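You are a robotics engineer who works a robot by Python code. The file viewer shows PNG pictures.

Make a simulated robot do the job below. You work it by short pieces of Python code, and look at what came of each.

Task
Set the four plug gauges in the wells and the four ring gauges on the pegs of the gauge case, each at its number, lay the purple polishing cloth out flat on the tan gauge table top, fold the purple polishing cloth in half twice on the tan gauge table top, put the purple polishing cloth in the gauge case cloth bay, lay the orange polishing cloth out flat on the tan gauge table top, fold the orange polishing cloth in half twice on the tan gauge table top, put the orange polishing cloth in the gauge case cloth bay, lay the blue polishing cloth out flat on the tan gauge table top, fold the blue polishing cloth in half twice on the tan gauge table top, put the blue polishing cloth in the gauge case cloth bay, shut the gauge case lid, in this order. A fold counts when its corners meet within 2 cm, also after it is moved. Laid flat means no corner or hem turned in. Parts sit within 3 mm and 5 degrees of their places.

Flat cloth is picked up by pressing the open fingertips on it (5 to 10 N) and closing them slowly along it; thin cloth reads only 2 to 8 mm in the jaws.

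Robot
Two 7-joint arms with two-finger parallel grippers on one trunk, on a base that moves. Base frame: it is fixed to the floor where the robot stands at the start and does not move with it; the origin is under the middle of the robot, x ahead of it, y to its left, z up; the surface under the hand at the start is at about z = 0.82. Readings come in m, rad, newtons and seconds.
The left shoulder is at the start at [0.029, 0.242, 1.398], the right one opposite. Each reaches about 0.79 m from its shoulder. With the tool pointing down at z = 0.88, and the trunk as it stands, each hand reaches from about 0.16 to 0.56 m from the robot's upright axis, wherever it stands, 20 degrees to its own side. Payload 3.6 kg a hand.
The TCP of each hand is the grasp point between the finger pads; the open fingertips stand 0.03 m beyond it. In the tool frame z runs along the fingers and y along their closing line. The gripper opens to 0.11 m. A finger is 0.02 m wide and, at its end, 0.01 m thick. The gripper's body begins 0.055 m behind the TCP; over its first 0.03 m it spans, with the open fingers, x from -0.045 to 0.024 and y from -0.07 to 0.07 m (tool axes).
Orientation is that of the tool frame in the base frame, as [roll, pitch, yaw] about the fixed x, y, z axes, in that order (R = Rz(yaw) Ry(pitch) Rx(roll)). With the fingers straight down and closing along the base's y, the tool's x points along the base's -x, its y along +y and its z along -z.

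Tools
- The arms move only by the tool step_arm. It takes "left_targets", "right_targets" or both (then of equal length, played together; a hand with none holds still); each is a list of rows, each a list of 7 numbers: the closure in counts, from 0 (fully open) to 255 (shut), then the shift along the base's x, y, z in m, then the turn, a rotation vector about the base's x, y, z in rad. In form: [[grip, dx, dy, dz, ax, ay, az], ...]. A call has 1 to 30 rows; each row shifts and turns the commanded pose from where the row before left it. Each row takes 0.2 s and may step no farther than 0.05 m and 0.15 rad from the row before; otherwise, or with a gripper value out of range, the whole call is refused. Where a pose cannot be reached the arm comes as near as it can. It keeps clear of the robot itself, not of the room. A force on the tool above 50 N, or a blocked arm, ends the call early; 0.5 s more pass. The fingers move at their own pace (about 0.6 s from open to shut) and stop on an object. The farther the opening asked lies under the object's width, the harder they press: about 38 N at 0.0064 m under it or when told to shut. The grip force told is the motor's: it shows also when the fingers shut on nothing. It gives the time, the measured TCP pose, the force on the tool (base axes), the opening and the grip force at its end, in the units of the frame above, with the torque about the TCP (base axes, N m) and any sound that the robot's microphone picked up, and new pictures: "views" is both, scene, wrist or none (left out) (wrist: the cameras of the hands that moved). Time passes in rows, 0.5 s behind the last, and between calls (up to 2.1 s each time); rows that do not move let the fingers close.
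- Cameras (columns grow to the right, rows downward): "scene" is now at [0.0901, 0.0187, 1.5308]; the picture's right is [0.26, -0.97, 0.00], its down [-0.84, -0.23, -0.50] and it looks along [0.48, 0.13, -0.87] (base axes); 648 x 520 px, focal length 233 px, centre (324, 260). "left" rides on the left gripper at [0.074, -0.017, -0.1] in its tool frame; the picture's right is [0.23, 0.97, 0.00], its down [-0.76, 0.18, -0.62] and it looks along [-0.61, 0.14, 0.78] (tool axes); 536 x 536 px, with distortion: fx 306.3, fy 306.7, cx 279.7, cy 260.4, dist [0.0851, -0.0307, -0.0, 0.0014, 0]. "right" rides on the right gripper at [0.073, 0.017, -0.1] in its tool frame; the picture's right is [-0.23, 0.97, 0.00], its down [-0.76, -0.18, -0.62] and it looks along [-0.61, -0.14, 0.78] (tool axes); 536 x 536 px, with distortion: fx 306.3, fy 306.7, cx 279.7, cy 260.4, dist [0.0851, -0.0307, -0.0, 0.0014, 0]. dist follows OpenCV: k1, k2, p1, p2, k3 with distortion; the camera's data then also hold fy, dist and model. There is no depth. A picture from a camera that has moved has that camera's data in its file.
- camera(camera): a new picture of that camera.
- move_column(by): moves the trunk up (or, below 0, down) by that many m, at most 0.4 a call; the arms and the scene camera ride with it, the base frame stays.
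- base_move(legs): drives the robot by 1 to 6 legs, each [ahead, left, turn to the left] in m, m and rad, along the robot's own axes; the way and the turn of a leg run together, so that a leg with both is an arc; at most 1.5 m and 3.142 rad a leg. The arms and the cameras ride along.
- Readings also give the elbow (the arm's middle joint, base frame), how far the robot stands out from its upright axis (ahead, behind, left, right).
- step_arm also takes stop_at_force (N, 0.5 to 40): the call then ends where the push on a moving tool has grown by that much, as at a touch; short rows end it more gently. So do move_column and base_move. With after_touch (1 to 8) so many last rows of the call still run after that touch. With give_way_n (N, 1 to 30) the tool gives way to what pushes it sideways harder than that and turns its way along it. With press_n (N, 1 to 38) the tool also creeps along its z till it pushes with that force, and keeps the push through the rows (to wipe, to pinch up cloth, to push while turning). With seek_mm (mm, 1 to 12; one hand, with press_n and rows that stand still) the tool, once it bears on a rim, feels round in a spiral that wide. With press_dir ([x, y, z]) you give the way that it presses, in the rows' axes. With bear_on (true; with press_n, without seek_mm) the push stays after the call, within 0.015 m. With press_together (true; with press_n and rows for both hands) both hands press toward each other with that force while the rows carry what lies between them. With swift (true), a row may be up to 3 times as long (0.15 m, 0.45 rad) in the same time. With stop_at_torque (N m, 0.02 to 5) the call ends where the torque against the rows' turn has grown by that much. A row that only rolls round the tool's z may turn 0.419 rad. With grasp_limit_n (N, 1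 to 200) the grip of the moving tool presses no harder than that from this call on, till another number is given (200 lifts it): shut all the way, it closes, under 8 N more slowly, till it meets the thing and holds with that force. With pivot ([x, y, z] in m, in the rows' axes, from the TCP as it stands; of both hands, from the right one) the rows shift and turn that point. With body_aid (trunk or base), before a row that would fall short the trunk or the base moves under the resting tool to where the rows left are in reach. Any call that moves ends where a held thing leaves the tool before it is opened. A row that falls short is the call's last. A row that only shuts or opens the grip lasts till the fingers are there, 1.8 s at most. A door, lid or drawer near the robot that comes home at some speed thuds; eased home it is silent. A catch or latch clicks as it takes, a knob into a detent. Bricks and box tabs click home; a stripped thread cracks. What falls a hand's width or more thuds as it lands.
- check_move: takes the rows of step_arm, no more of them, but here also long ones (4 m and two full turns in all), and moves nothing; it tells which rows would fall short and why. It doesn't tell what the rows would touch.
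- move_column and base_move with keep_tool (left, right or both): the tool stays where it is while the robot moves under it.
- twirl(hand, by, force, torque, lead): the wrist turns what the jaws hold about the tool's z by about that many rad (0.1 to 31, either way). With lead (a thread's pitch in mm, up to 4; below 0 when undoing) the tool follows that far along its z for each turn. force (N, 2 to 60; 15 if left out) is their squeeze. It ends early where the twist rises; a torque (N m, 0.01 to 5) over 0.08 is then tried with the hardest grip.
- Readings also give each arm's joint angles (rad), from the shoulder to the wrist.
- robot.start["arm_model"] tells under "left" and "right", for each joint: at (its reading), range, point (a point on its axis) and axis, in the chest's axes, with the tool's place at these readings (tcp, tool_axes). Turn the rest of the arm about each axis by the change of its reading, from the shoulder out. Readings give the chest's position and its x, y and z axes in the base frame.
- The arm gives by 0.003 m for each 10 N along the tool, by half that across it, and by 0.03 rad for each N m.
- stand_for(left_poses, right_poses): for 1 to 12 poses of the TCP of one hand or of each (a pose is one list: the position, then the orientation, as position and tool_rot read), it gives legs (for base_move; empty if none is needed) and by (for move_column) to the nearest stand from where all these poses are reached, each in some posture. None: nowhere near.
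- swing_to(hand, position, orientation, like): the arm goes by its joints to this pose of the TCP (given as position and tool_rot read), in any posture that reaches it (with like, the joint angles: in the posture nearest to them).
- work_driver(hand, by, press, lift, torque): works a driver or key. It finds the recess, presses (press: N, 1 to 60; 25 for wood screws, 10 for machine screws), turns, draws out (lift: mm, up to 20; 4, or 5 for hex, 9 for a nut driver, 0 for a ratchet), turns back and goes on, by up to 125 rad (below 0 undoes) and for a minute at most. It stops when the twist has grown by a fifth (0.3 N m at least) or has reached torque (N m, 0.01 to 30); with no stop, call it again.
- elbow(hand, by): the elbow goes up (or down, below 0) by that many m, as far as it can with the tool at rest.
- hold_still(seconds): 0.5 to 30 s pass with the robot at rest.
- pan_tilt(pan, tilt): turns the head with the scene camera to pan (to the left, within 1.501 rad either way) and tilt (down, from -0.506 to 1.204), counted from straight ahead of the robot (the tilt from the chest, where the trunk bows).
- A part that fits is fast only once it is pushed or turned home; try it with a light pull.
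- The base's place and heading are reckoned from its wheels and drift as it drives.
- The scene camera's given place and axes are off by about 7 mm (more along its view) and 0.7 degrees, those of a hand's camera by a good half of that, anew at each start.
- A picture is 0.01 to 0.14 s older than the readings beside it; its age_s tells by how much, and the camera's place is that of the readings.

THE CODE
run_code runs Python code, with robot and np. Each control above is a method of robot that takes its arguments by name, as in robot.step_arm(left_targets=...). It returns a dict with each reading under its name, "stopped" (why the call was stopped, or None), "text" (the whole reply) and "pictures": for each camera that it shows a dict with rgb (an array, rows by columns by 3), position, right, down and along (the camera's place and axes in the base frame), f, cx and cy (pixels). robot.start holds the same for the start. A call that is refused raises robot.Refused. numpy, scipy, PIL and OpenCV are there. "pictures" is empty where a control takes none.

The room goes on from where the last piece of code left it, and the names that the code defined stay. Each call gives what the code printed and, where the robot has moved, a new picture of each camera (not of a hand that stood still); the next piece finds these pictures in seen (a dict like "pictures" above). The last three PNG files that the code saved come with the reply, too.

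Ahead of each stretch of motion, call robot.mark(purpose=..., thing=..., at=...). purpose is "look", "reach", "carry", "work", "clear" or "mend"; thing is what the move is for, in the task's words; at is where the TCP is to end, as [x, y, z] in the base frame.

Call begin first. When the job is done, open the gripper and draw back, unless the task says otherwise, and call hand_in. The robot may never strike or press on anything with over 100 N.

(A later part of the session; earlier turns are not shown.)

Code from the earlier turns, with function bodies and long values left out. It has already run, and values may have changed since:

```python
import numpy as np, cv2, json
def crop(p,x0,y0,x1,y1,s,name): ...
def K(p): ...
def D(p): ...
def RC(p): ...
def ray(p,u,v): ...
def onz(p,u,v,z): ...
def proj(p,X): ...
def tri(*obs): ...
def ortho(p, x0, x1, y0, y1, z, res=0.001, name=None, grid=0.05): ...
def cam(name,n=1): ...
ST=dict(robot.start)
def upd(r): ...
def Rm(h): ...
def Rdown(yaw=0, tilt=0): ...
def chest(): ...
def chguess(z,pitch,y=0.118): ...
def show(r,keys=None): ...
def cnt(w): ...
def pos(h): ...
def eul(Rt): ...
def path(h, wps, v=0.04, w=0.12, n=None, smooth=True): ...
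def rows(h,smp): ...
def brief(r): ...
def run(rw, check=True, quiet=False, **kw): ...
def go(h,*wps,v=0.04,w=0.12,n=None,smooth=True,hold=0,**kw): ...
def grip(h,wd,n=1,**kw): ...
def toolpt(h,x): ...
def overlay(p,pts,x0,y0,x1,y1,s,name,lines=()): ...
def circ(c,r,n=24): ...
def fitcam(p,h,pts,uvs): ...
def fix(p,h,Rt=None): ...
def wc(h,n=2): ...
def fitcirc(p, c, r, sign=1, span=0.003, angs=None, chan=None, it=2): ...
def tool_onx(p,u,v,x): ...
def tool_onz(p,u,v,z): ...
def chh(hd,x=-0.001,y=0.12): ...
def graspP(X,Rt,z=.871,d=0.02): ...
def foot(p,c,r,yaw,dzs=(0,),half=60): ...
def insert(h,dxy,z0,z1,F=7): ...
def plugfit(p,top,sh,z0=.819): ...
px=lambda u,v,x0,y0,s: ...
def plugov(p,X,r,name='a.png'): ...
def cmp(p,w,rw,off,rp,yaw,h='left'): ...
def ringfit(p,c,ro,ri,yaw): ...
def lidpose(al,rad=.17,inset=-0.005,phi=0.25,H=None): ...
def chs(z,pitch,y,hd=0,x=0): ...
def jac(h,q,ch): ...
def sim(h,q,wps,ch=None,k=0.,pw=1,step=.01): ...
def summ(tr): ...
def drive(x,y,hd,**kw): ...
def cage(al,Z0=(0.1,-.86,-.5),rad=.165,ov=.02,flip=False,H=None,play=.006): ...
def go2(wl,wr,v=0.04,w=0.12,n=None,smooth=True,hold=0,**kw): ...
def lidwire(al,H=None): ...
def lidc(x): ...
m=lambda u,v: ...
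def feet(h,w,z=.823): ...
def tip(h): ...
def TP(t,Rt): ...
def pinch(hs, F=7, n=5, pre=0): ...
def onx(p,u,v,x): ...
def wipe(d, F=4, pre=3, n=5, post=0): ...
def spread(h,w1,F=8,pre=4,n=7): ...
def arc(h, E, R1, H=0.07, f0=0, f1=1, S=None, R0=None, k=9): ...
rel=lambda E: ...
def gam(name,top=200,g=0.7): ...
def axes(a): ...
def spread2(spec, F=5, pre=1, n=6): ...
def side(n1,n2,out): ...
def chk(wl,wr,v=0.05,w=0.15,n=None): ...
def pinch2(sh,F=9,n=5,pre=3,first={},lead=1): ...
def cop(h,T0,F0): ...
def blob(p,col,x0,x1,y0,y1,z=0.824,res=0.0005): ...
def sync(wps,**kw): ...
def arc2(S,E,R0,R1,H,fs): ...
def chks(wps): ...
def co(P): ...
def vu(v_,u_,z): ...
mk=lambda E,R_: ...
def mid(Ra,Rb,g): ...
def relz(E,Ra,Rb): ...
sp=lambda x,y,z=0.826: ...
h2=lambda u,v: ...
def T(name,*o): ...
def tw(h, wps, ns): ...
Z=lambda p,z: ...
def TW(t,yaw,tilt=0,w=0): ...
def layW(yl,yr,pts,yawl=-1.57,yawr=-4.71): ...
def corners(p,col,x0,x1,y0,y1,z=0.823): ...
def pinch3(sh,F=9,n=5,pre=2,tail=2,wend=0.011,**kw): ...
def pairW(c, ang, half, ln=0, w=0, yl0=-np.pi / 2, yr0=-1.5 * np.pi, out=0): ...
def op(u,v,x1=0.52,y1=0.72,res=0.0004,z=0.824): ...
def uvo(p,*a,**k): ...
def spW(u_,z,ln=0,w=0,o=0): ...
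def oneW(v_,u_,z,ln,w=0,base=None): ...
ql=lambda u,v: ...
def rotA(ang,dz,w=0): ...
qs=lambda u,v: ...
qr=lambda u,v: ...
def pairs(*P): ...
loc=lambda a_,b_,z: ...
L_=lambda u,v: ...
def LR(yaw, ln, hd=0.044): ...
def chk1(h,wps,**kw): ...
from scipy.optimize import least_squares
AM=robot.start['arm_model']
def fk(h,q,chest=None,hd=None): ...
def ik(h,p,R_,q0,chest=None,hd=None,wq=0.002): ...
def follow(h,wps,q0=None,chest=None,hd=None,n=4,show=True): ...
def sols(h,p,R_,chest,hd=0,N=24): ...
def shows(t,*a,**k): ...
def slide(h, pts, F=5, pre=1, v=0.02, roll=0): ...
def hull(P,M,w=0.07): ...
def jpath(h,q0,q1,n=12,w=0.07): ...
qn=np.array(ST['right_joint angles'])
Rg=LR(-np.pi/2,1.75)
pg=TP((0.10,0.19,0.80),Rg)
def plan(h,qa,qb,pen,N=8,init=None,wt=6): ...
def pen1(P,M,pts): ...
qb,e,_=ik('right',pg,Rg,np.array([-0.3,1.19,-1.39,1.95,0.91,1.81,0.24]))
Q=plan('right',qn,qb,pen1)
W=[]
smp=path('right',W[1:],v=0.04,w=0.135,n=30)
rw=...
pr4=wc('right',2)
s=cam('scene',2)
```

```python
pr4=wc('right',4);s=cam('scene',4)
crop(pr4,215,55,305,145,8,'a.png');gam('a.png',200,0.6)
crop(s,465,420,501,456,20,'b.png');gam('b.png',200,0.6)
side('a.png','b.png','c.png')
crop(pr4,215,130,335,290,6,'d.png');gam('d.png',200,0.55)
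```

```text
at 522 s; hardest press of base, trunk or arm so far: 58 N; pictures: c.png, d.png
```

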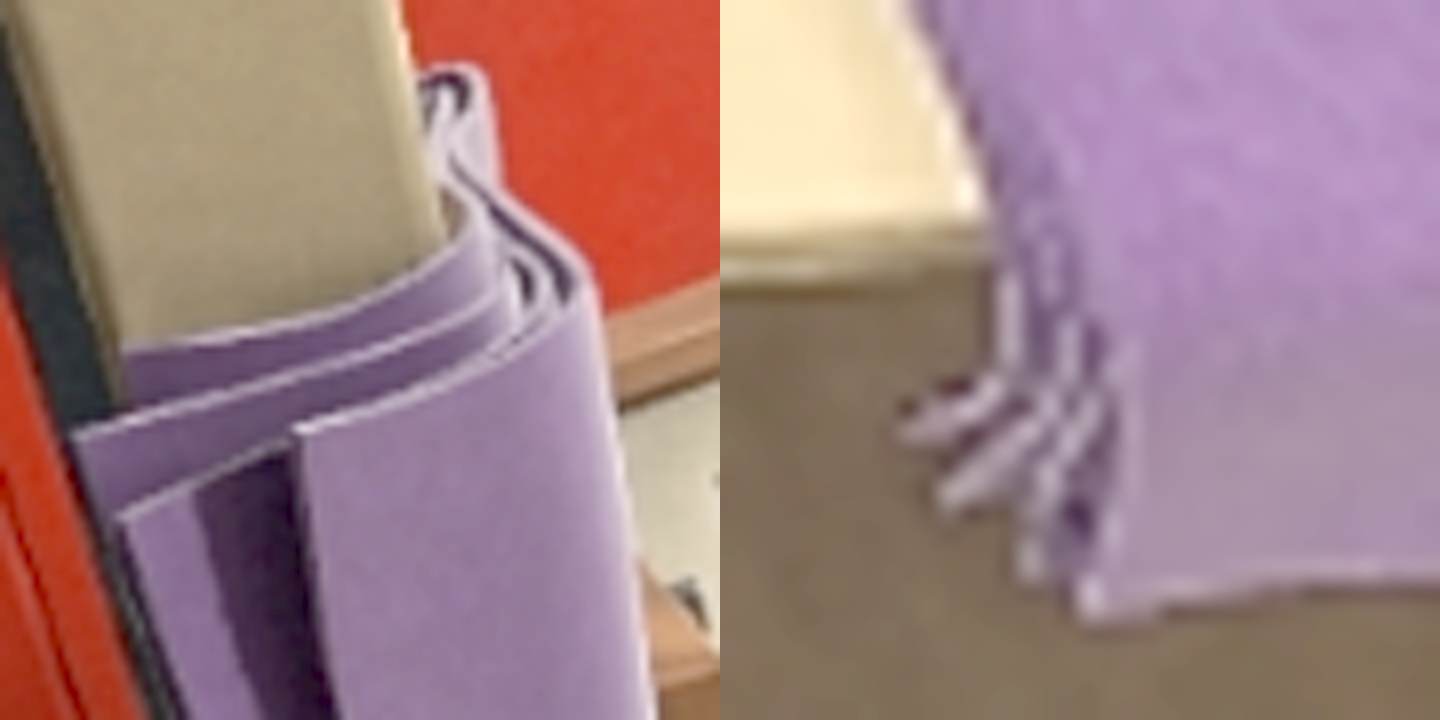

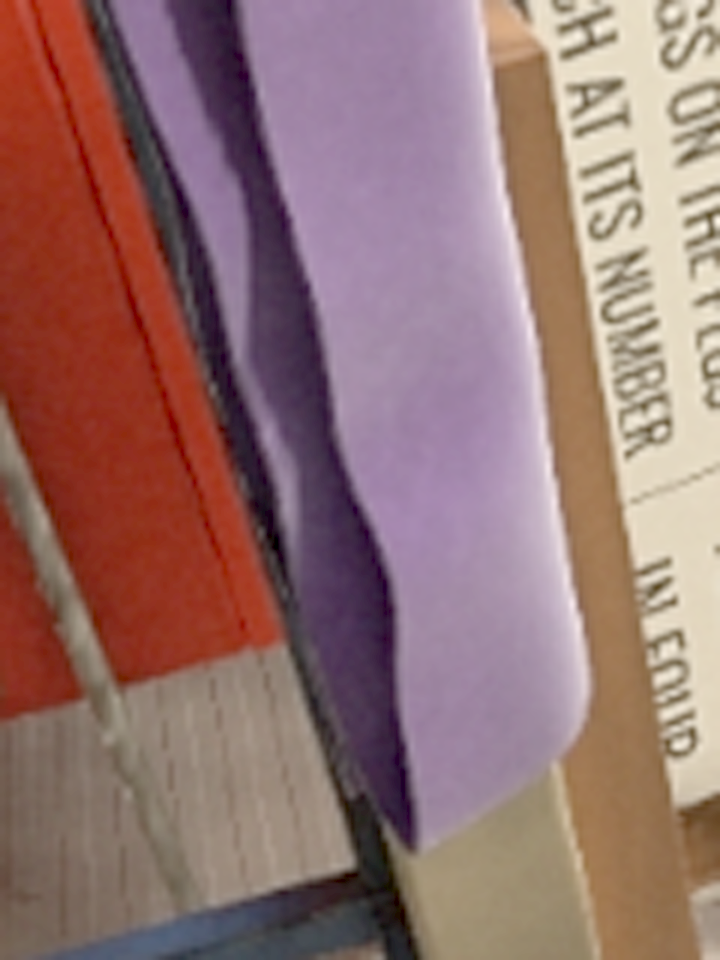

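```python
R_=lambda u,v:(pr4,*px(u,v,215,55,8));S_=lambda u,v:(s,*px(u-720,v,465,420,20))
for n,a,b in(('L1',(125,350),(905,425)),('L2',(75,433),(945,500)),('L3',(118,515),(1030,575)),('L4',(297,428),(1085,612))): T(n,R_(*a),S_(*b))
print(pr4['position'])
def onx(p,u,v,f):
    o,d=ray(p,u,v)
    t=(f(o[1])-o[0])/d[0]
    for _ in range(4): t=(f((o+d*t)[1])-o[0])/d[0]
    return o+d*t
xe=lambda y:0.1832-0.036*(y-0.2)
for uv in((230,99),(268,80),(283,268+3),(313,258),(290,310),(318,308)): print(uv,onx(pr4,*uv,xe).round(4))
print(onz(s,440,434.2,0.82),onz(s,470,433,0.82),onz(s,570,429,0.82))
```

```text
L1 [0.1695 0.2392 0.7918] [0.2546 0.1452] [0.0042, 0.0042]
L2 [0.1642 0.2356 0.7868] [0.2483 0.1442] [0.004, 0.004]
L3 [0.1582 0.2307 0.7882] [0.2409 0.1423] [0.0039, 0.0039]
L4 [0.1542 0.2336 0.8016] [0.2384 0.1466] [0.0042, 0.0042]
[-0.0349  0.2581  0.7947]
(230, 99) [0.182  0.2337 0.7934]
(268, 80) [0.1819 0.2374 0.8187]
(283, 271) [0.1871 0.0918 0.7948]
(313, 258) [0.1869 0.0964 0.8238]
(290, 310) [0.1889 0.0413 0.7905]
(318, 308) [0.1892 0.0327 0.8183]
[0.1765 0.3172 0.82  ] [0.1782 0.2601 0.82  ] [0.1839 0.0674 0.82  ]
at 522 s; hardest press of base, trunk or arm so far: 58 N; pictures: none, as the robot has not moved
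```

```python
HD=0.038;EX=np.array([np.cos(HD),np.sin(HD),0]);EZ_=np.array([0,0,1.])
Bq=np.array([xe(0.19),0.19,0.787])
def scoop(phi,s_,gap,w=0.11,B=None):
    B=Bq if B is None else B
    d=EX*np.cos(phi)-EZ_*np.sin(phi);n=EX*np.sin(phi)+EZ_*np.cos(phi);R_=LR(-np.pi/2,np.pi/2-phi,HD)
    return (TP(B+s_*d+(w/2-gap)*n,R_),R_,w)
seq=[scoop(0,-0.04,0.018),scoop(0,0.035,0.016),scoop(0.2,0.036,0.003),scoop(0.72,0.022,0.002),scoop(0.78,-0.002,0.002),scoop(0.0,-0.003,-0.033,0.03)]
print(chk1('right',seq))
go('right',seq[0],scoop(0,0.0,0.018),v=0.02,quiet=True)
pr5=wc('right',3)
ln_=lambda dx,z:[[xe(y)+dx,y,z] for y in(0.05,0.15,0.25,0.3)]
overlay(pr5,[],0,0,536,400,2,'a.png',lines=[ln_(0,0.82),ln_(0,0.794),ln_(0,0.787)]);gam('a.png',220,0.7)
print(pr5['position'],ST['right_joint angles'])
```

```text
every row is in reach
[0.0507 0.2582 0.8417] [0.206, 1.154, -1.84, 1.862, 0.757, 2.164, 0.106]
at 524 s; hardest press of base, trunk or arm so far: 58 N; pictures: scene, right, a.png
```

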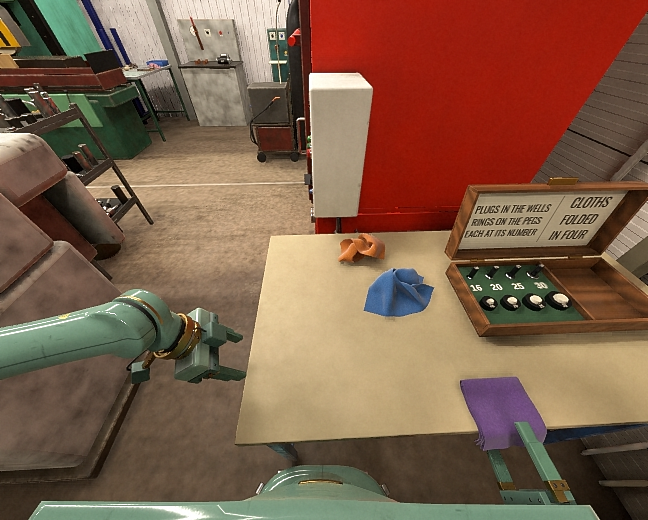

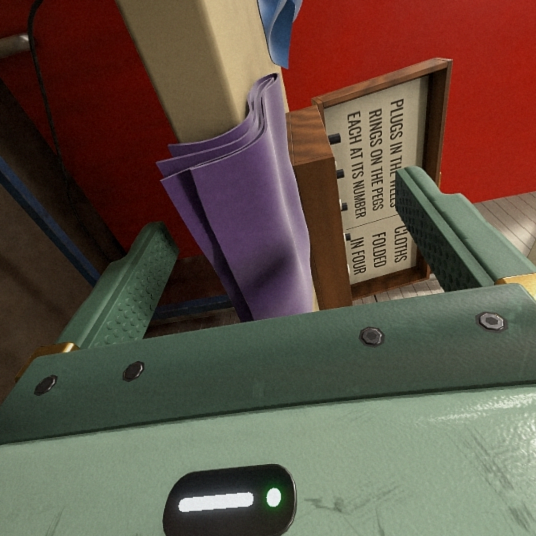

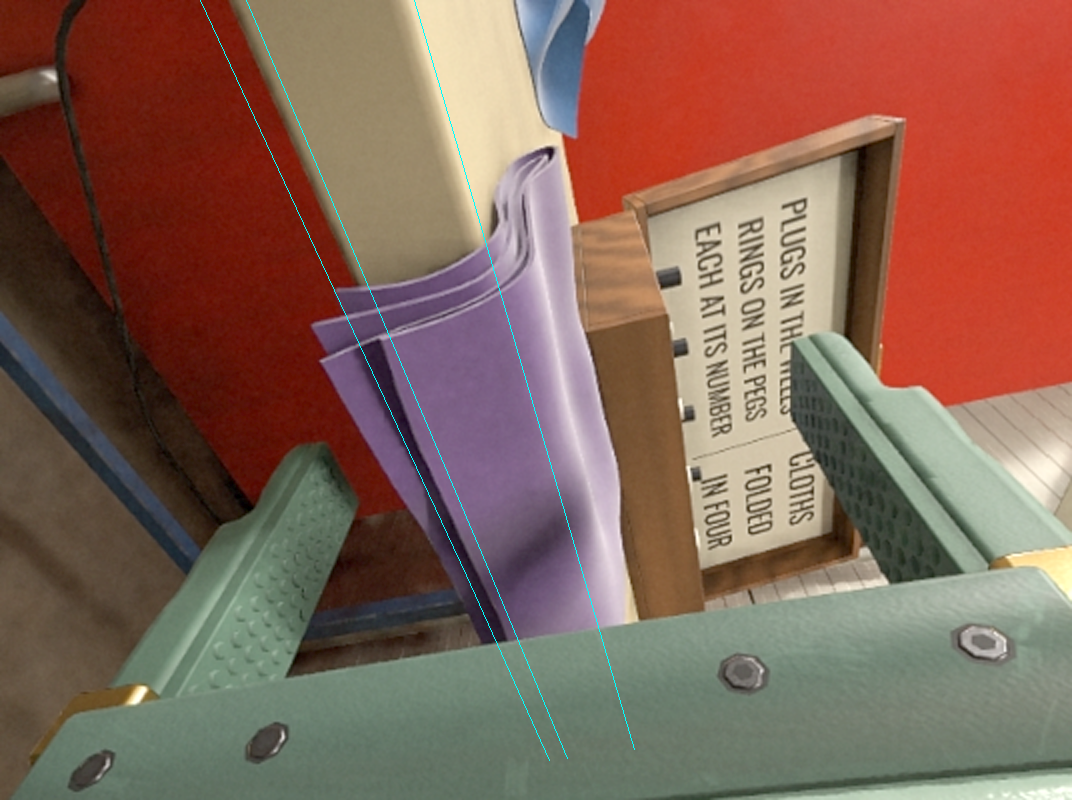

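```python
A4=lambda u,v:(pr4,*px(u,v,215,55,8));A5=lambda u,v:(pr5,*px(u,v,0,0,2))
for n,a,b in(('L1',(125,350),(335,289)),('L2',(75,433),(311,323)),('L3',(118,515),(320,359)),('L4',(297,428),(381,337))): T(n,A4(*a),A5(*b))
def edge(obs):
    # line along y: x = x0 - 0.038*(y-0.19), z = z0
    def f(v):
        r=[];dl=np.array([-0.038,1,0])
        for p,u,w in obs:
            o,d=ray(p,u,w);n=np.cross(d,dl);n/=np.linalg.norm(n);r.append(n@(np.array([v[0],0.19,v[1]])-o))
        return r
    r=least_squares(f,[0.18,0.8]);return r.x.round(4),r.fun.round(4)
print('bottom',edge([A4(12,40),A4(115,350),(pr4,291,312),A5(229,5),A5(350,280)]))
print('top',edge([A4(395,20),A4(445,230),(pr4,319,308),A5(400,10),A5(478,235)]))
for uv in((186,0),(205,50),(215,78)):
    o,d=ray(pr4,*uv);print([ (o+d*(x-o[0])/d[0]).round(3) for x in (0.19,0.25,0.75)])
crop(pr4,170,0,270,110,8,'a.png');gam('a.png',120,0.5)
```

```text
L1 [0.1665 0.2357 0.7937] [0.2504 0.1433] [0.0, 0.0]
L2 [0.162  0.2322 0.7887] [0.2449 0.142 ] [0.0001, 0.0001]
L3 [0.1561 0.2274 0.79  ] [0.2376 0.1402] [0.0001, 0.0001]
L4 [0.1522 0.2299 0.8035] [0.2351 0.1441] [0.0002, 0.0002]
bottom (array([0.1813, 0.792 ]), array([-0.0002, -0.0009,  0.0011, -0.0001,  0.0001]))
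top (array([0.1794, 0.8189]), array([ 0.0002, -0.0002,  0.    ,  0.0008, -0.0009]))
[array([0.19 , 0.282, 0.786]), array([0.25 , 0.288, 0.783]), array([0.75 , 0.341, 0.764])]
[array([0.19 , 0.26 , 0.788]), array([0.25 , 0.26 , 0.786]), array([0.75 , 0.263, 0.77 ])]
[array([0.19 , 0.245, 0.788]), array([0.25 , 0.242, 0.786]), array([0.75 , 0.214, 0.772])]
at 524 s; hardest press of base, trunk or arm so far: 58 N; pictures: a.png
```

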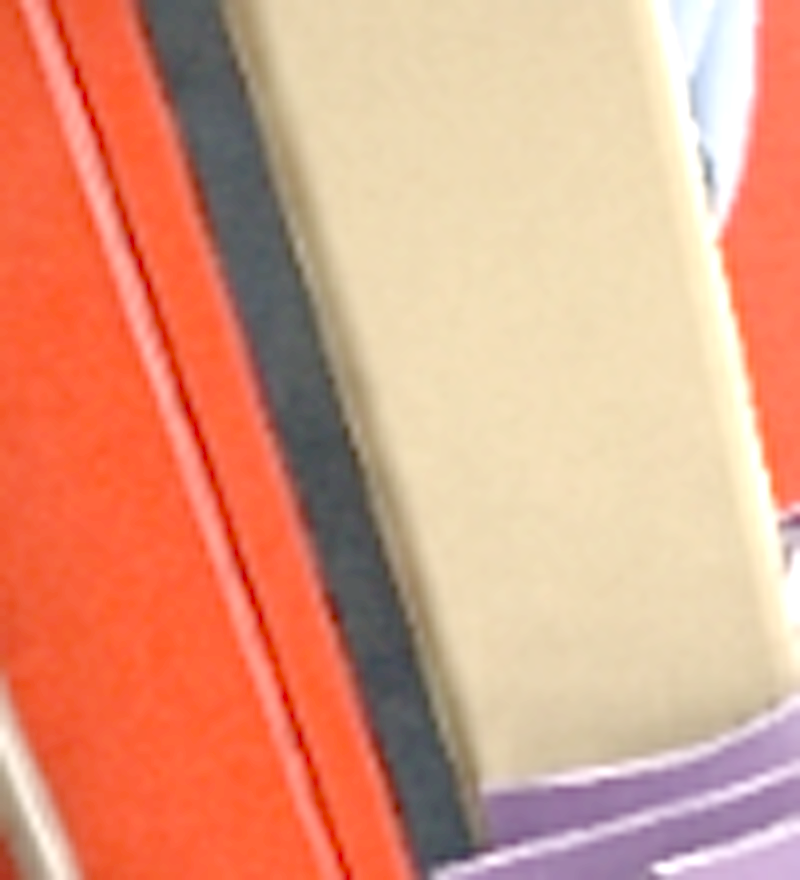

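```python
Bq=np.array([0.180,0.19,0.7905])
r=go('right',scoop(0,0.032,0.014),scoop(0.15,0.034,0.003),scoop(0.55,0.022,0.002),scoop(0.66,0.003,0.002),v=0.008,w=0.06,stop_at_force=8)
pr6=wc('right',3)
crop(pr6,40,0,440,400,2.5,'a.png');gam('a.png',220,0.7)
```

```text
t 528.5
 left p [0.2909, 0.718, 0.9065] rot [3.135, 0.457, 1.887] F [0.2, 0.0, 0.0] w 0.0699 gf 0.0 elbow [0.13 1.05 1.12] q [ 1.   1.2 -1.3  2.4  1.4 -1.2  0.3]
 right p [0.1912, 0.1904, 0.8489] rot [2.229, 0.002, 1.609] F [0.2, -0.4, -0.3] w 0.1100 gf 0.1 elbow [ 0.02 -0.02  1.17] q [ 0.5  1.5 -1.9  2.4  1.8  1.3  0.2]
 >> right joints allow a turn about the tool's z of: [2.793, -3.142]
at 528 s; hardest press of base, trunk or arm so far: 58 N; pictures: scene, right, a.png
```

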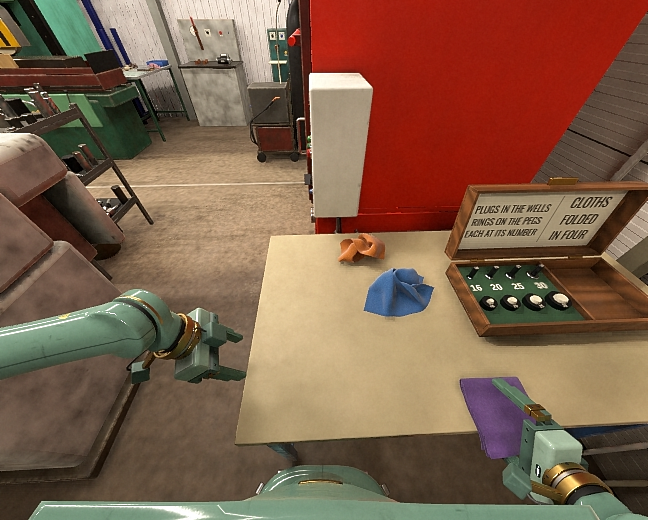

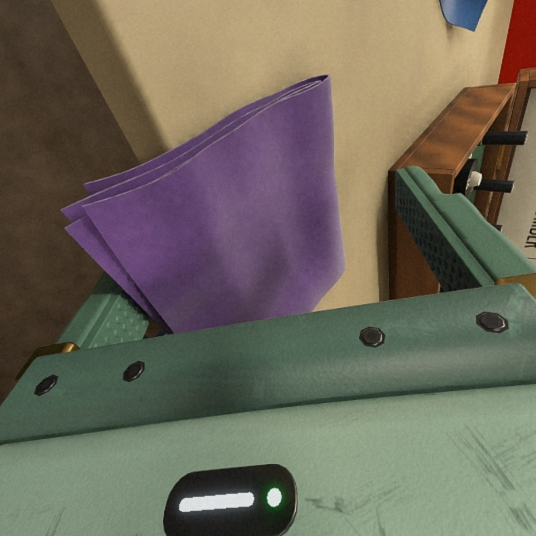

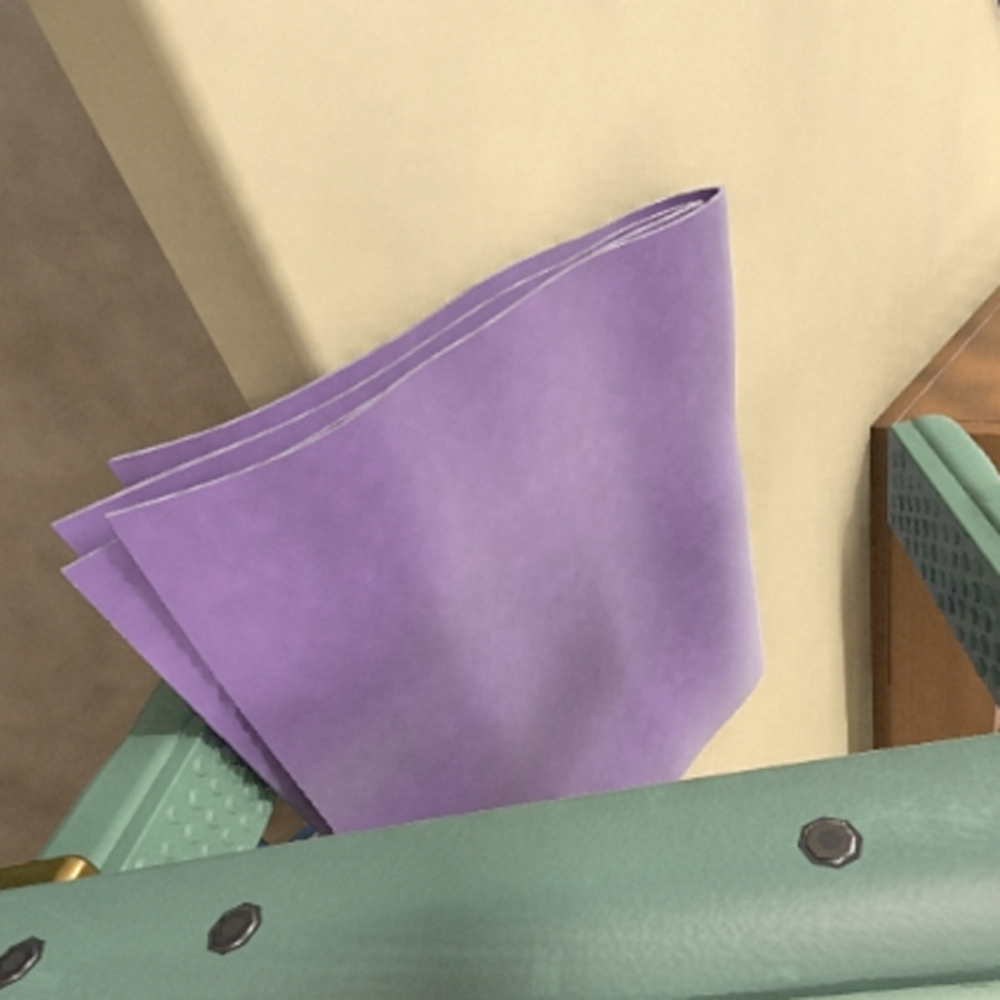

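```python
def lowf(phi,out,z,w,y=0.19,x0=0.180):
    n=EX*np.sin(phi)+EZ_*np.cos(phi);R_=LR(-np.pi/2,np.pi/2-phi,HD)
    return (TP(np.array([x0,y,z])-EX*out+w/2*n,R_),R_,w)
r=go('right',lowf(0.6,0.004,0.793,0.105),lowf(0.1,0.004,0.817,0.06),v=0.008,w=0.06,stop_at_force=8)
pr7=wc('right',3)
def pads(h,w):
    return [[toolpt(h,[a,s_*w/2,b]) for a,b in((-.01,-.02),(-.01,.03),(.01,.03),(.01,-.02))] for s_ in(-1,1)]
overlay(pr7,[],40,0,440,400,2.5,'a.png',lines=pads('right',0.06));gam('a.png',220,0.7)
```

```text
t 531.7
 left p [0.2909, 0.7181, 0.9065] rot [3.135, 0.457, 1.887] F [0.0, -0.1, 0.0] w 0.0699 gf 0.1 elbow [0.13 1.05 1.12] q [ 1.   1.2 -1.3  2.4  1.4 -1.2  0.3]
 right p [0.149, 0.1891, 0.8497] rot [1.672, 0.002, 1.605] F [0.4, -0.2, 0.1] w 0.0590 gf 0.0 elbow [0.02 0.   1.09] q [ 0.2  1.3 -1.9  2.   0.8  2.1  0.1]
 >> right joints allow a turn about the tool's z of: [3.142, -3.142]
at 532 s; hardest press of base, trunk or arm so far: 58 N; pictures: scene, right, a.png
```

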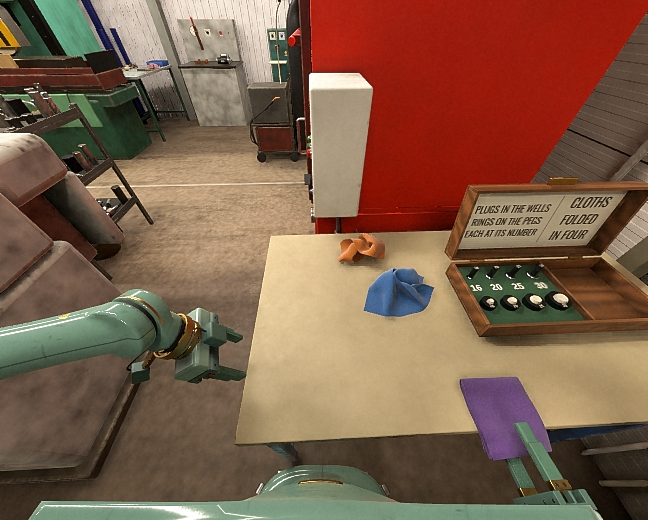

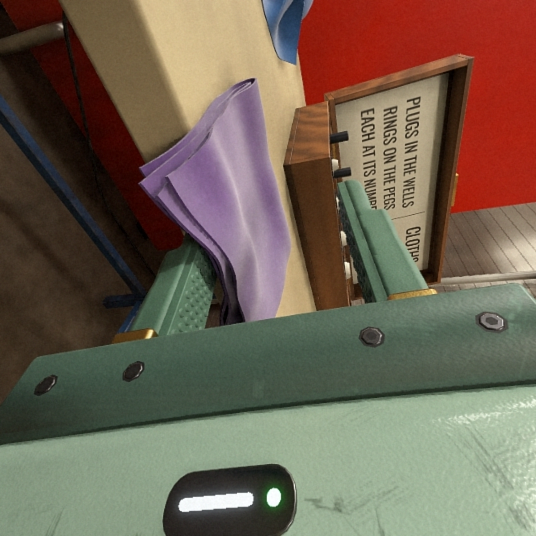

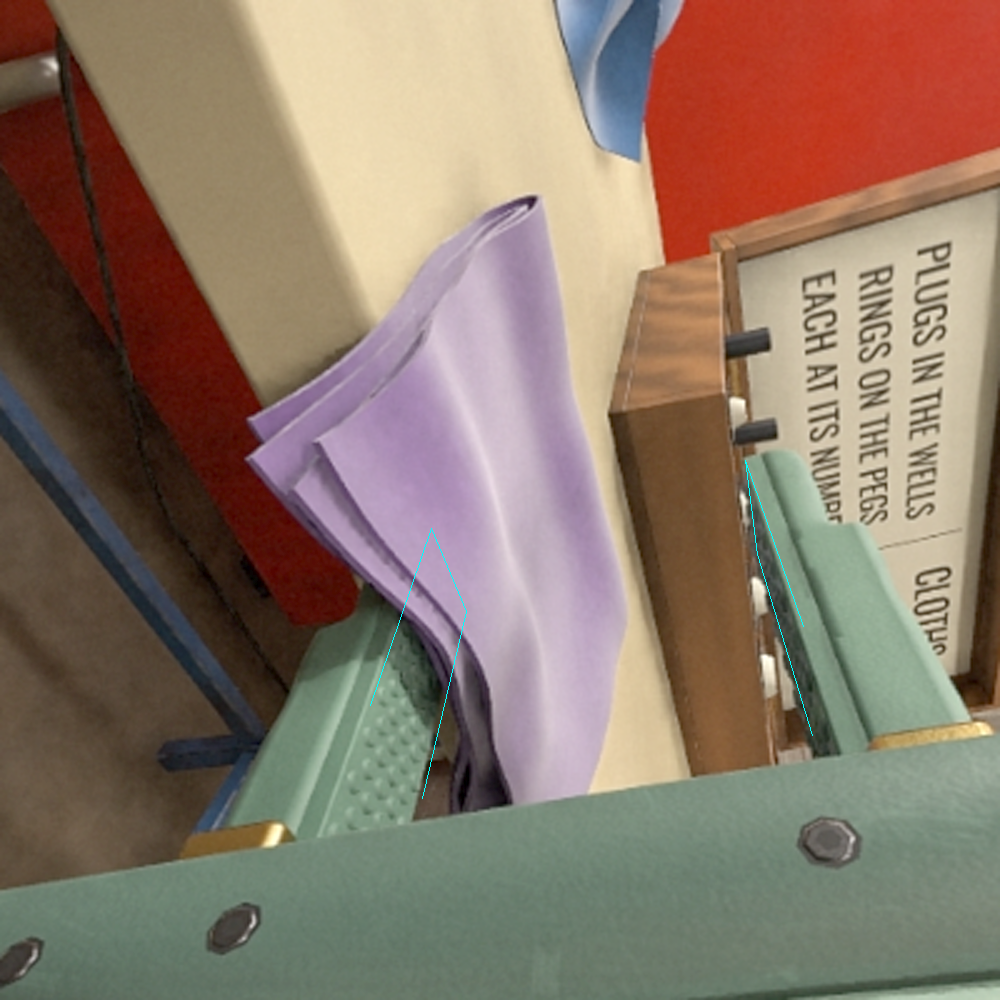

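```python
ws=[0.05,0.038,0.026,0.016,0.010]
smp=[lowf(0.1,0.004,0.818,w_) for w_ in ws]+[(lowf(0.1,0.004,0.818,0.005)[0],Rm('right'),0)]*3
sync({'right':smp})
pr8=wc('right',3)
crop(pr8,120,40,380,330,3.5,'a.png');gam('a.png',220,0.7)
```

```text
t 533.4
 left p [0.2907, 0.7182, 0.9066] rot [3.135, 0.457, 1.887] F [-0.1, -0.1, 0.0] w 0.0699 gf 0.0 elbow [0.13 1.05 1.12] q [ 1.   1.2 -1.3  2.4  1.4 -1.2  0.3]
 right p [0.147, 0.1888, 0.824] rot [1.665, 0.0, 1.606] F [-0.3, -0.6, 4.9] w 0.0044 gf 37.9 elbow [0.02 0.01 1.07] q [ 0.3  1.2 -1.9  1.9  0.8  2.1  0.1]
 >> right joints allow a turn about the tool's z of: [3.142, -3.316]
at 534 s; hardest press of base, trunk or arm so far: 58 N; pictures: scene, right, a.png
```

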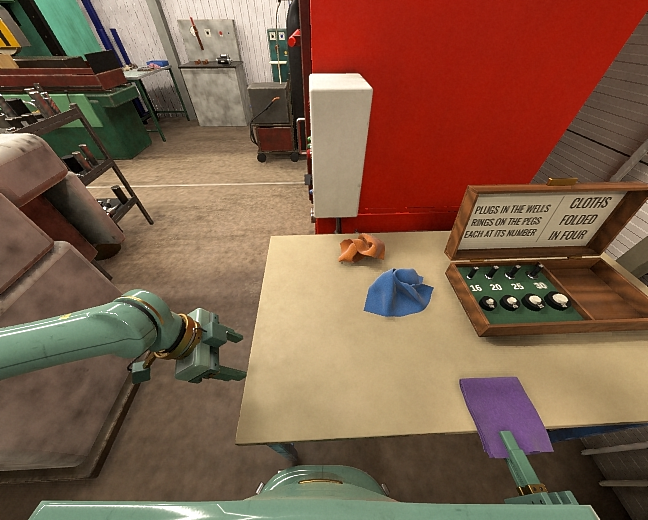

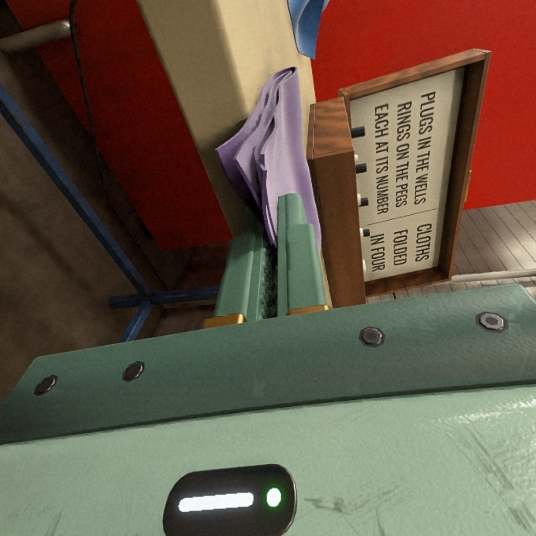

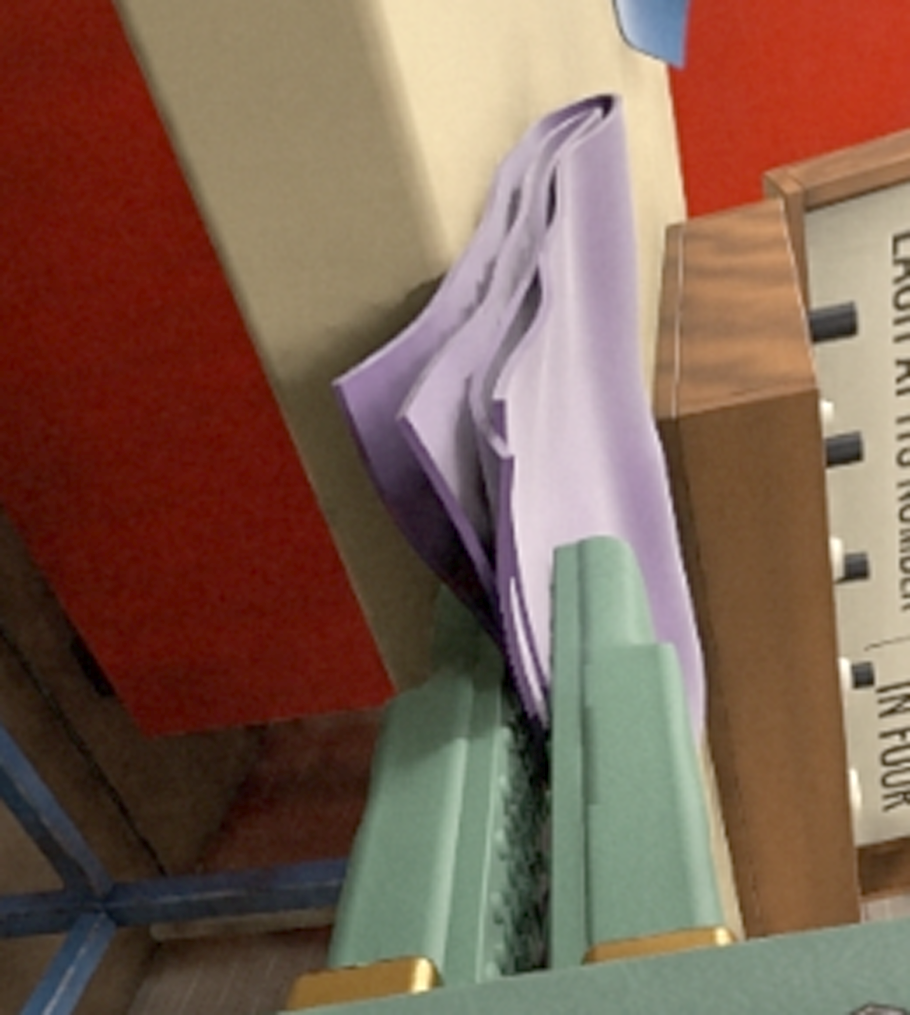

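```python
def PW(x,y,z,phi,w=0,hd=None):
    R_=LR(-np.pi/2,np.pi/2-phi,HD if hd is None else hd);return (TP((x,y,z),R_),R_,w)
wp=[PW(0.19,0.19,0.865,0.25),PW(0.235,0.185,0.92,0.3),PW(0.29,0.13,0.98,0.3),PW(0.34,0.02,1.02,0.45)]
follow('right',wp);print(chk1('right',wp))
print(chk1('right',wp+[PW(0.47,-0.02,1.0,0.7),PW(0.47,-0.02,0.93,0.95),PW(0.41,-0.02,0.85,0.85)]))
```

```text
[ 0.13  1.41 -1.72  2.24  1.08  1.79  0.18] 0.0 elbow [ 0.01 -0.01  1.13]
    [ 0.16  1.62 -1.57  2.47  1.34  1.57  0.22] 0.0004 elbow [ 0.02 -0.02  1.2 ]
    [ 0.2   1.93 -1.34  2.48  1.57  1.29  0.59] 0.0033 elbow [ 0.02 -0.01  1.29]
    [ 0.25  2.19 -1.15  2.21  1.63  0.76  1.31] 0.0 elbow [0.01 0.02 1.37]
every row is in reach
every row is in reach
at 534 s; hardest press of base, trunk or arm so far: 58 N; pictures: scene
```

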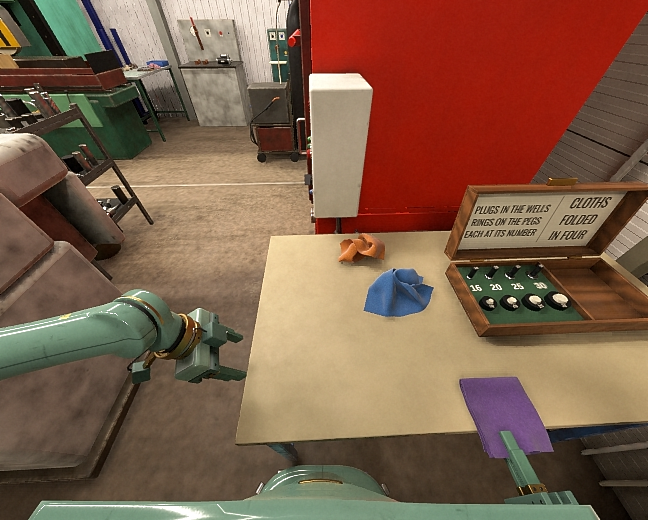

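```python
robot.mark(purpose='carry',thing='purple polishing cloth',at=[0.46,-0.205,0.87])
wp=[PW(0.187,0.19,0.86,0.22),PW(0.225,0.187,0.91,0.25),PW(0.28,0.14,0.965,0.3),PW(0.35,0.03,1.02,0.45)]
go('right',*wp,v=0.018,w=0.08)
pr9=wc('right',2);s=cam('scene',2)
crop(s,470,220,648,400,5,'a.png')
```

```text
t 538.1
 left p [0.2909, 0.7181, 0.9065] rot [3.135, 0.457, 1.887] F [0.3, 0.0, 0.2] w 0.0699 gf 0.1 elbow [0.13 1.05 1.12] q [ 1.   1.2 -1.3  2.4  1.4 -1.2  0.3]
 right p [0.3234, 0.0287, 1.0325] rot [2.023, 0.002, 1.605] F [0.3, 0.0, -0.1] w 0.0044 gf 37.6 elbow [-0.03  0.01  1.34] q [ 0.6  2.1 -1.3  2.2  1.8  0.5  1.2]
 >> right joints allow a turn about the tool's z of: [2.793, -4.189]
at 539 s; hardest press of base, trunk or arm so far: 58 N; pictures: scene, right, a.png
```

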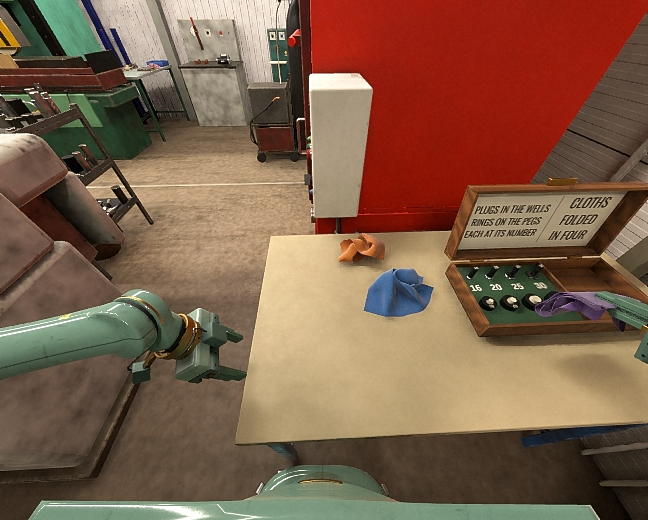

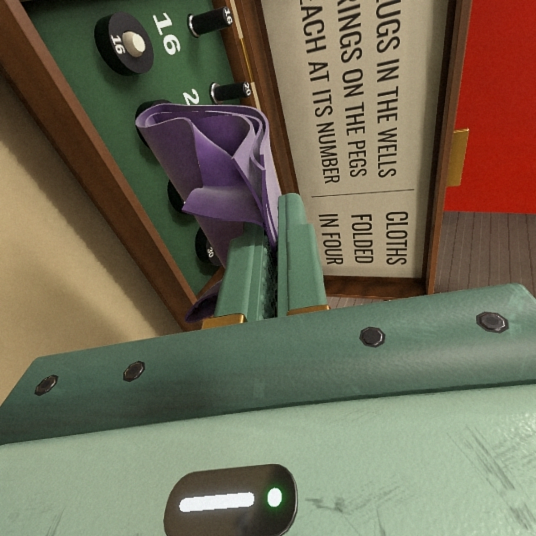

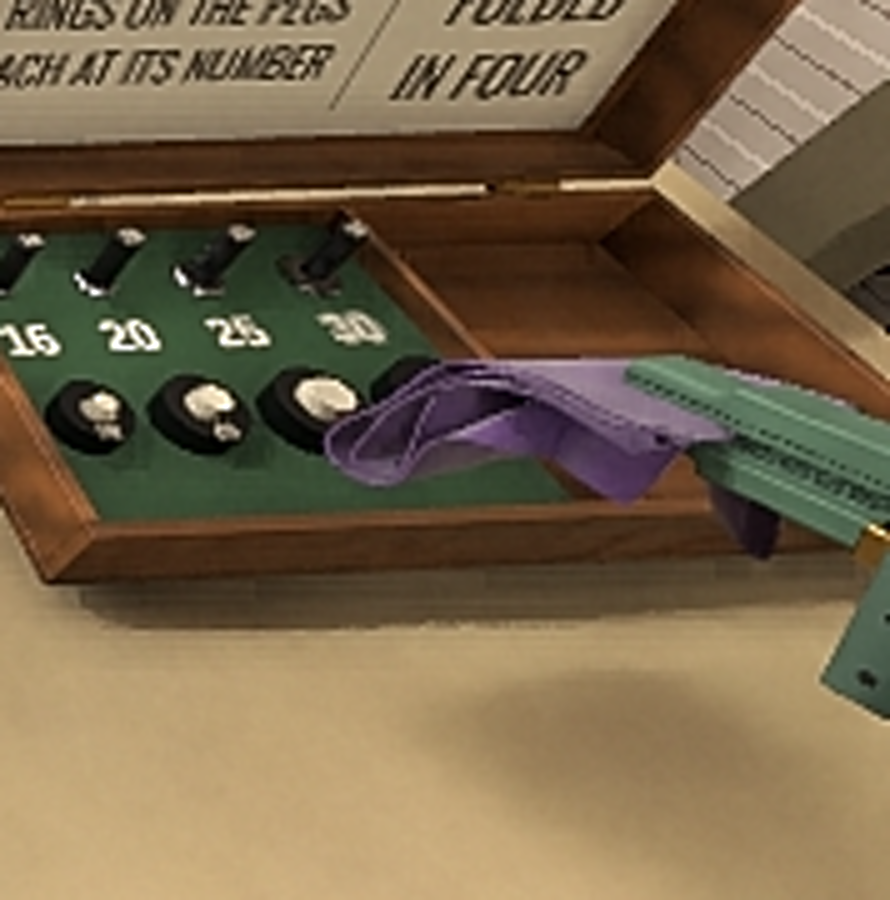

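```python
r=upd(robot.base_move(legs=[[0.0,-0.17,0.0],[0.045,-0.01,0.0]]));brief(r);print(ST['robot x, y, heading'])
pr9=wc('right',3);s=cam('scene',3)
crop(pr9,100,60,340,340,4,'a.png');gam('a.png',220,0.7)
crop(s,400,200,648,400,4,'b.png')
```

```text
t 541.4
 left p [0.3382, 0.5389, 0.9064] rot [3.135, 0.457, 1.887] F [0.2, -0.2, 0.1] w 0.0699 gf 0.0 elbow [0.18 0.87 1.12] q [ 1.   1.2 -1.3  2.4  1.4 -1.2  0.3]
 right p [0.37, -0.1501, 1.032] rot [2.023, 0.002, 1.605] F [-0.2, -0.3, 0.0] w 0.0044 gf 37.9 elbow [ 0.01 -0.17  1.34] q [ 0.6  2.1 -1.3  2.2  1.8  0.5  1.2]
[-0.0029, 0.3586, -0.001]
at 542 s; hardest press of base, trunk or arm so far: 58 N; pictures: scene, right, left, a.png, b.png
```

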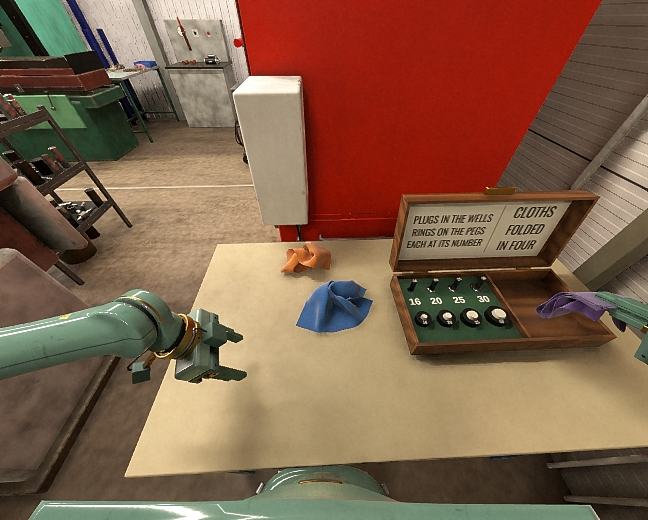

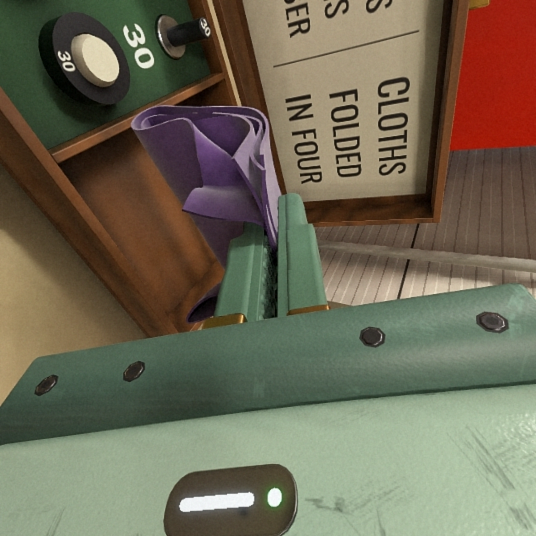

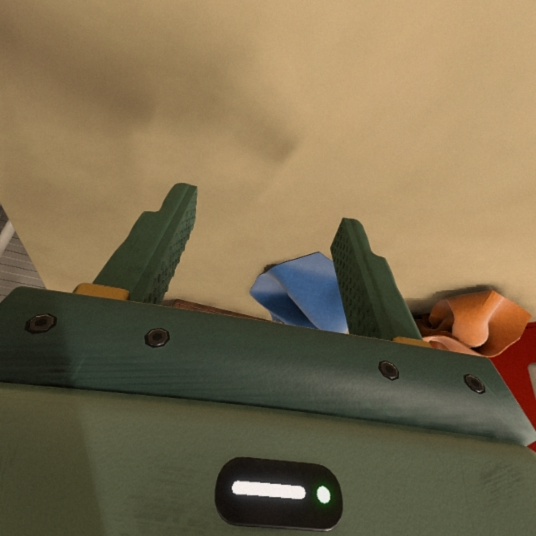

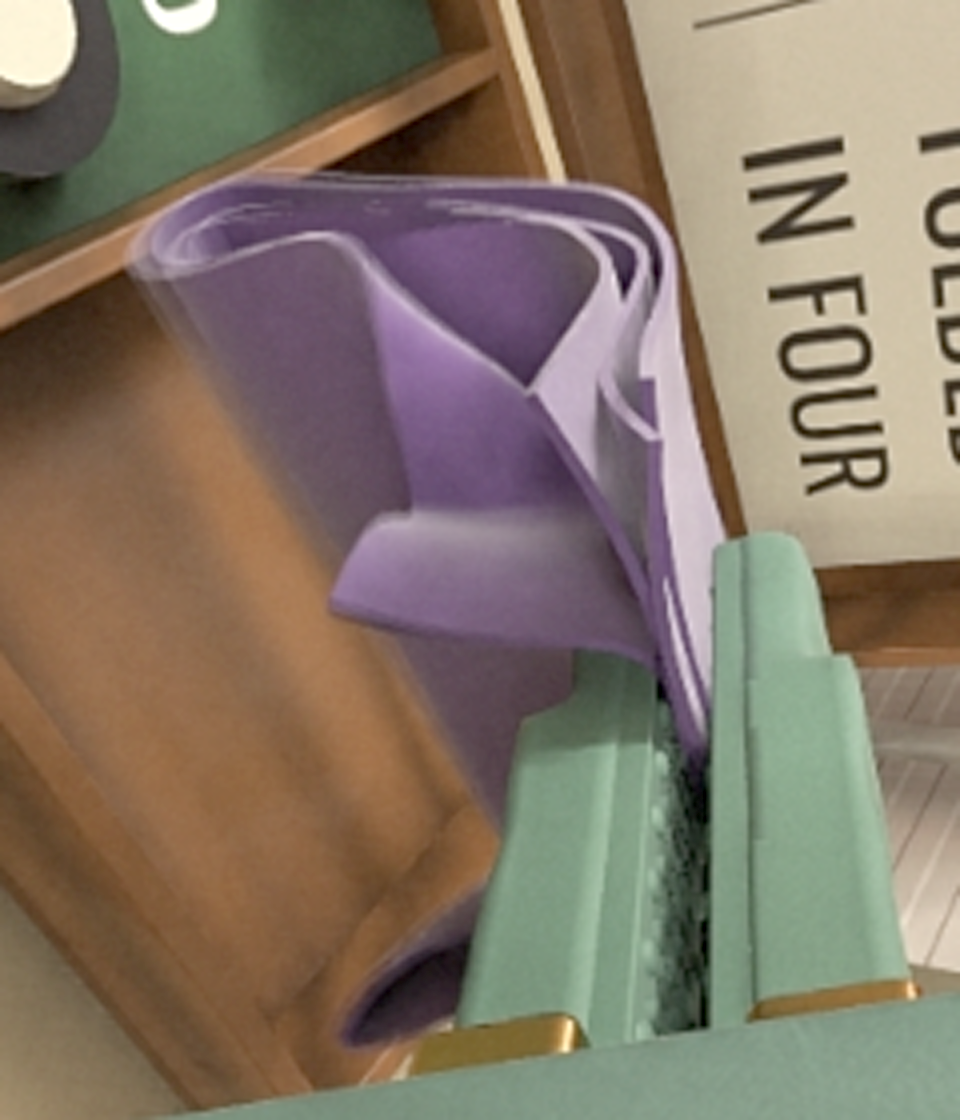

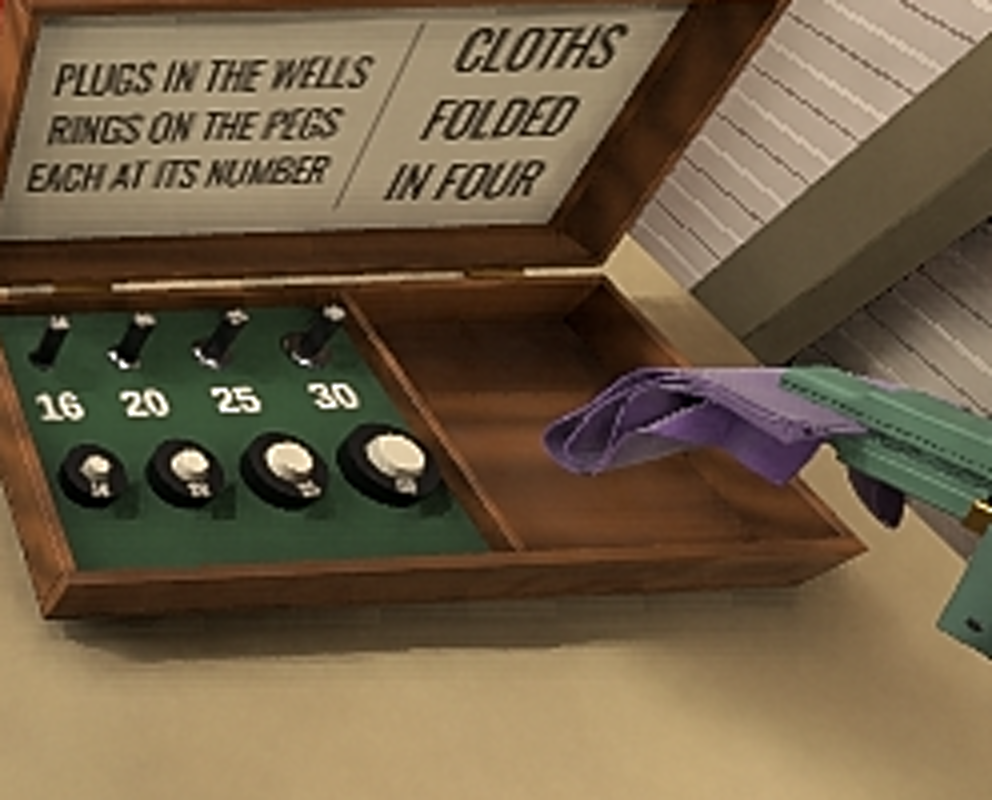

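```python
A=lambda u,v:(pr9,*px(u,v,100,60,4));S_=lambda u,v:(s,*px(u,v,400,200,4))
print(tip('right'))
for n,a,b in(('spine L',(130,258),(543,438)),('L1',(330,605),(785,484)),('L2',(528,393),(745,400)),('L3',(660,440),(815,442)),('near low',(345,1042),(897,527))):
    X,e=tri(A(*a),S_(*b));print(n,X.round(3),(X-tip('right')).round(3),e)
for n,a,b in(('div front',(55,155),(522,548)),('div back',(224,78),(352,294))):
    X,e=tri((pr9,*a),S_(*b));print(n,X.round(3),e)
for n,b in(('FR in',(840,538)),('BR in',(600,278)),('FL',(522,548)),('BL',(352,294)),('FR out',(866,548))): print(n,onz(*S_(*b),0.869).round(3))
print(onz(*S_(568,320),0.827))
```

```text
[ 0.397  -0.1492  1.0189]
spine L [ 0.427 -0.107  0.918] [ 0.03   0.042 -0.101] [0.0048, 0.0048]
L1 [ 0.365 -0.129  0.991] [-0.032  0.02  -0.028] [0.002, 0.002]
L2 [ 0.393 -0.119  1.008] [-0.003  0.03  -0.011] [0.0024, 0.0024]
L3 [ 0.363 -0.11   1.033] [-0.034  0.04   0.014] [0.0063, 0.0063]
near low [ 0.359 -0.2    0.962] [-0.038 -0.051 -0.057] [0.0015, 0.0015]
div front [ 0.398 -0.115  0.861] [0.0018, 0.0018]
div back [ 0.585 -0.107  0.869] [0.0038, 0.0038]
FR in [ 0.398 -0.289  0.869]
BR in [ 0.594 -0.287  0.869]
FL [ 0.392 -0.106  0.869]
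BL [ 0.58  -0.103  0.869]
FR out [ 0.392 -0.298  0.869]
[ 0.5904 -0.2894  0.827 ]
at 542 s; hardest press of base, trunk or arm so far: 58 N; pictures: none, as the robot has not moved
```

```python
wp=[PW(0.47,-0.19,1.0,0.6),PW(0.535,-0.197,0.955,0.75),PW(0.537,-0.197,0.928,0.78),PW(0.51,-0.197,0.902,0.78)]
print(chk1('right',wp+[PW(0.48,-0.18,0.868,0.78),PW(0.465,-0.19,0.842,0.78),PW(0.43,-0.15,0.87,0.78)]))
go('right',*wp,v=0.014,w=0.08)
pr9=wc('right',3);s=cam('scene',3)
crop(pr9,60,20,380,340,3,'a.png');gam('a.png',220,0.7)
crop(s,480,240,648,380,6,'b.png');gam('b.png',220,0.7)
```

```text
every row is in reach
t 545.6
 left p [0.3378, 0.5391, 0.9066] rot [3.135, 0.457, 1.887] F [-0.1, 0.0, 0.4] w 0.0699 gf 0.1 elbow [0.18 0.87 1.12] q [ 1.   1.2 -1.3  2.4  1.4 -1.2  0.3]
 right p [0.4887, -0.1981, 0.9233] rot [2.353, -0.003, 1.607] F [0.4, -0.1, -0.1] w 0.0044 gf 38.1 elbow [ 0.14 -0.18  1.26] q [-0.6  1.9 -0.   1.6  2.2  0.   1.2]
 >> right joints allow a turn about the tool's z of: [2.443, -4.887]
at 546 s; hardest press of base, trunk or arm so far: 58 N; pictures: scene, right, a.png, b.png
```

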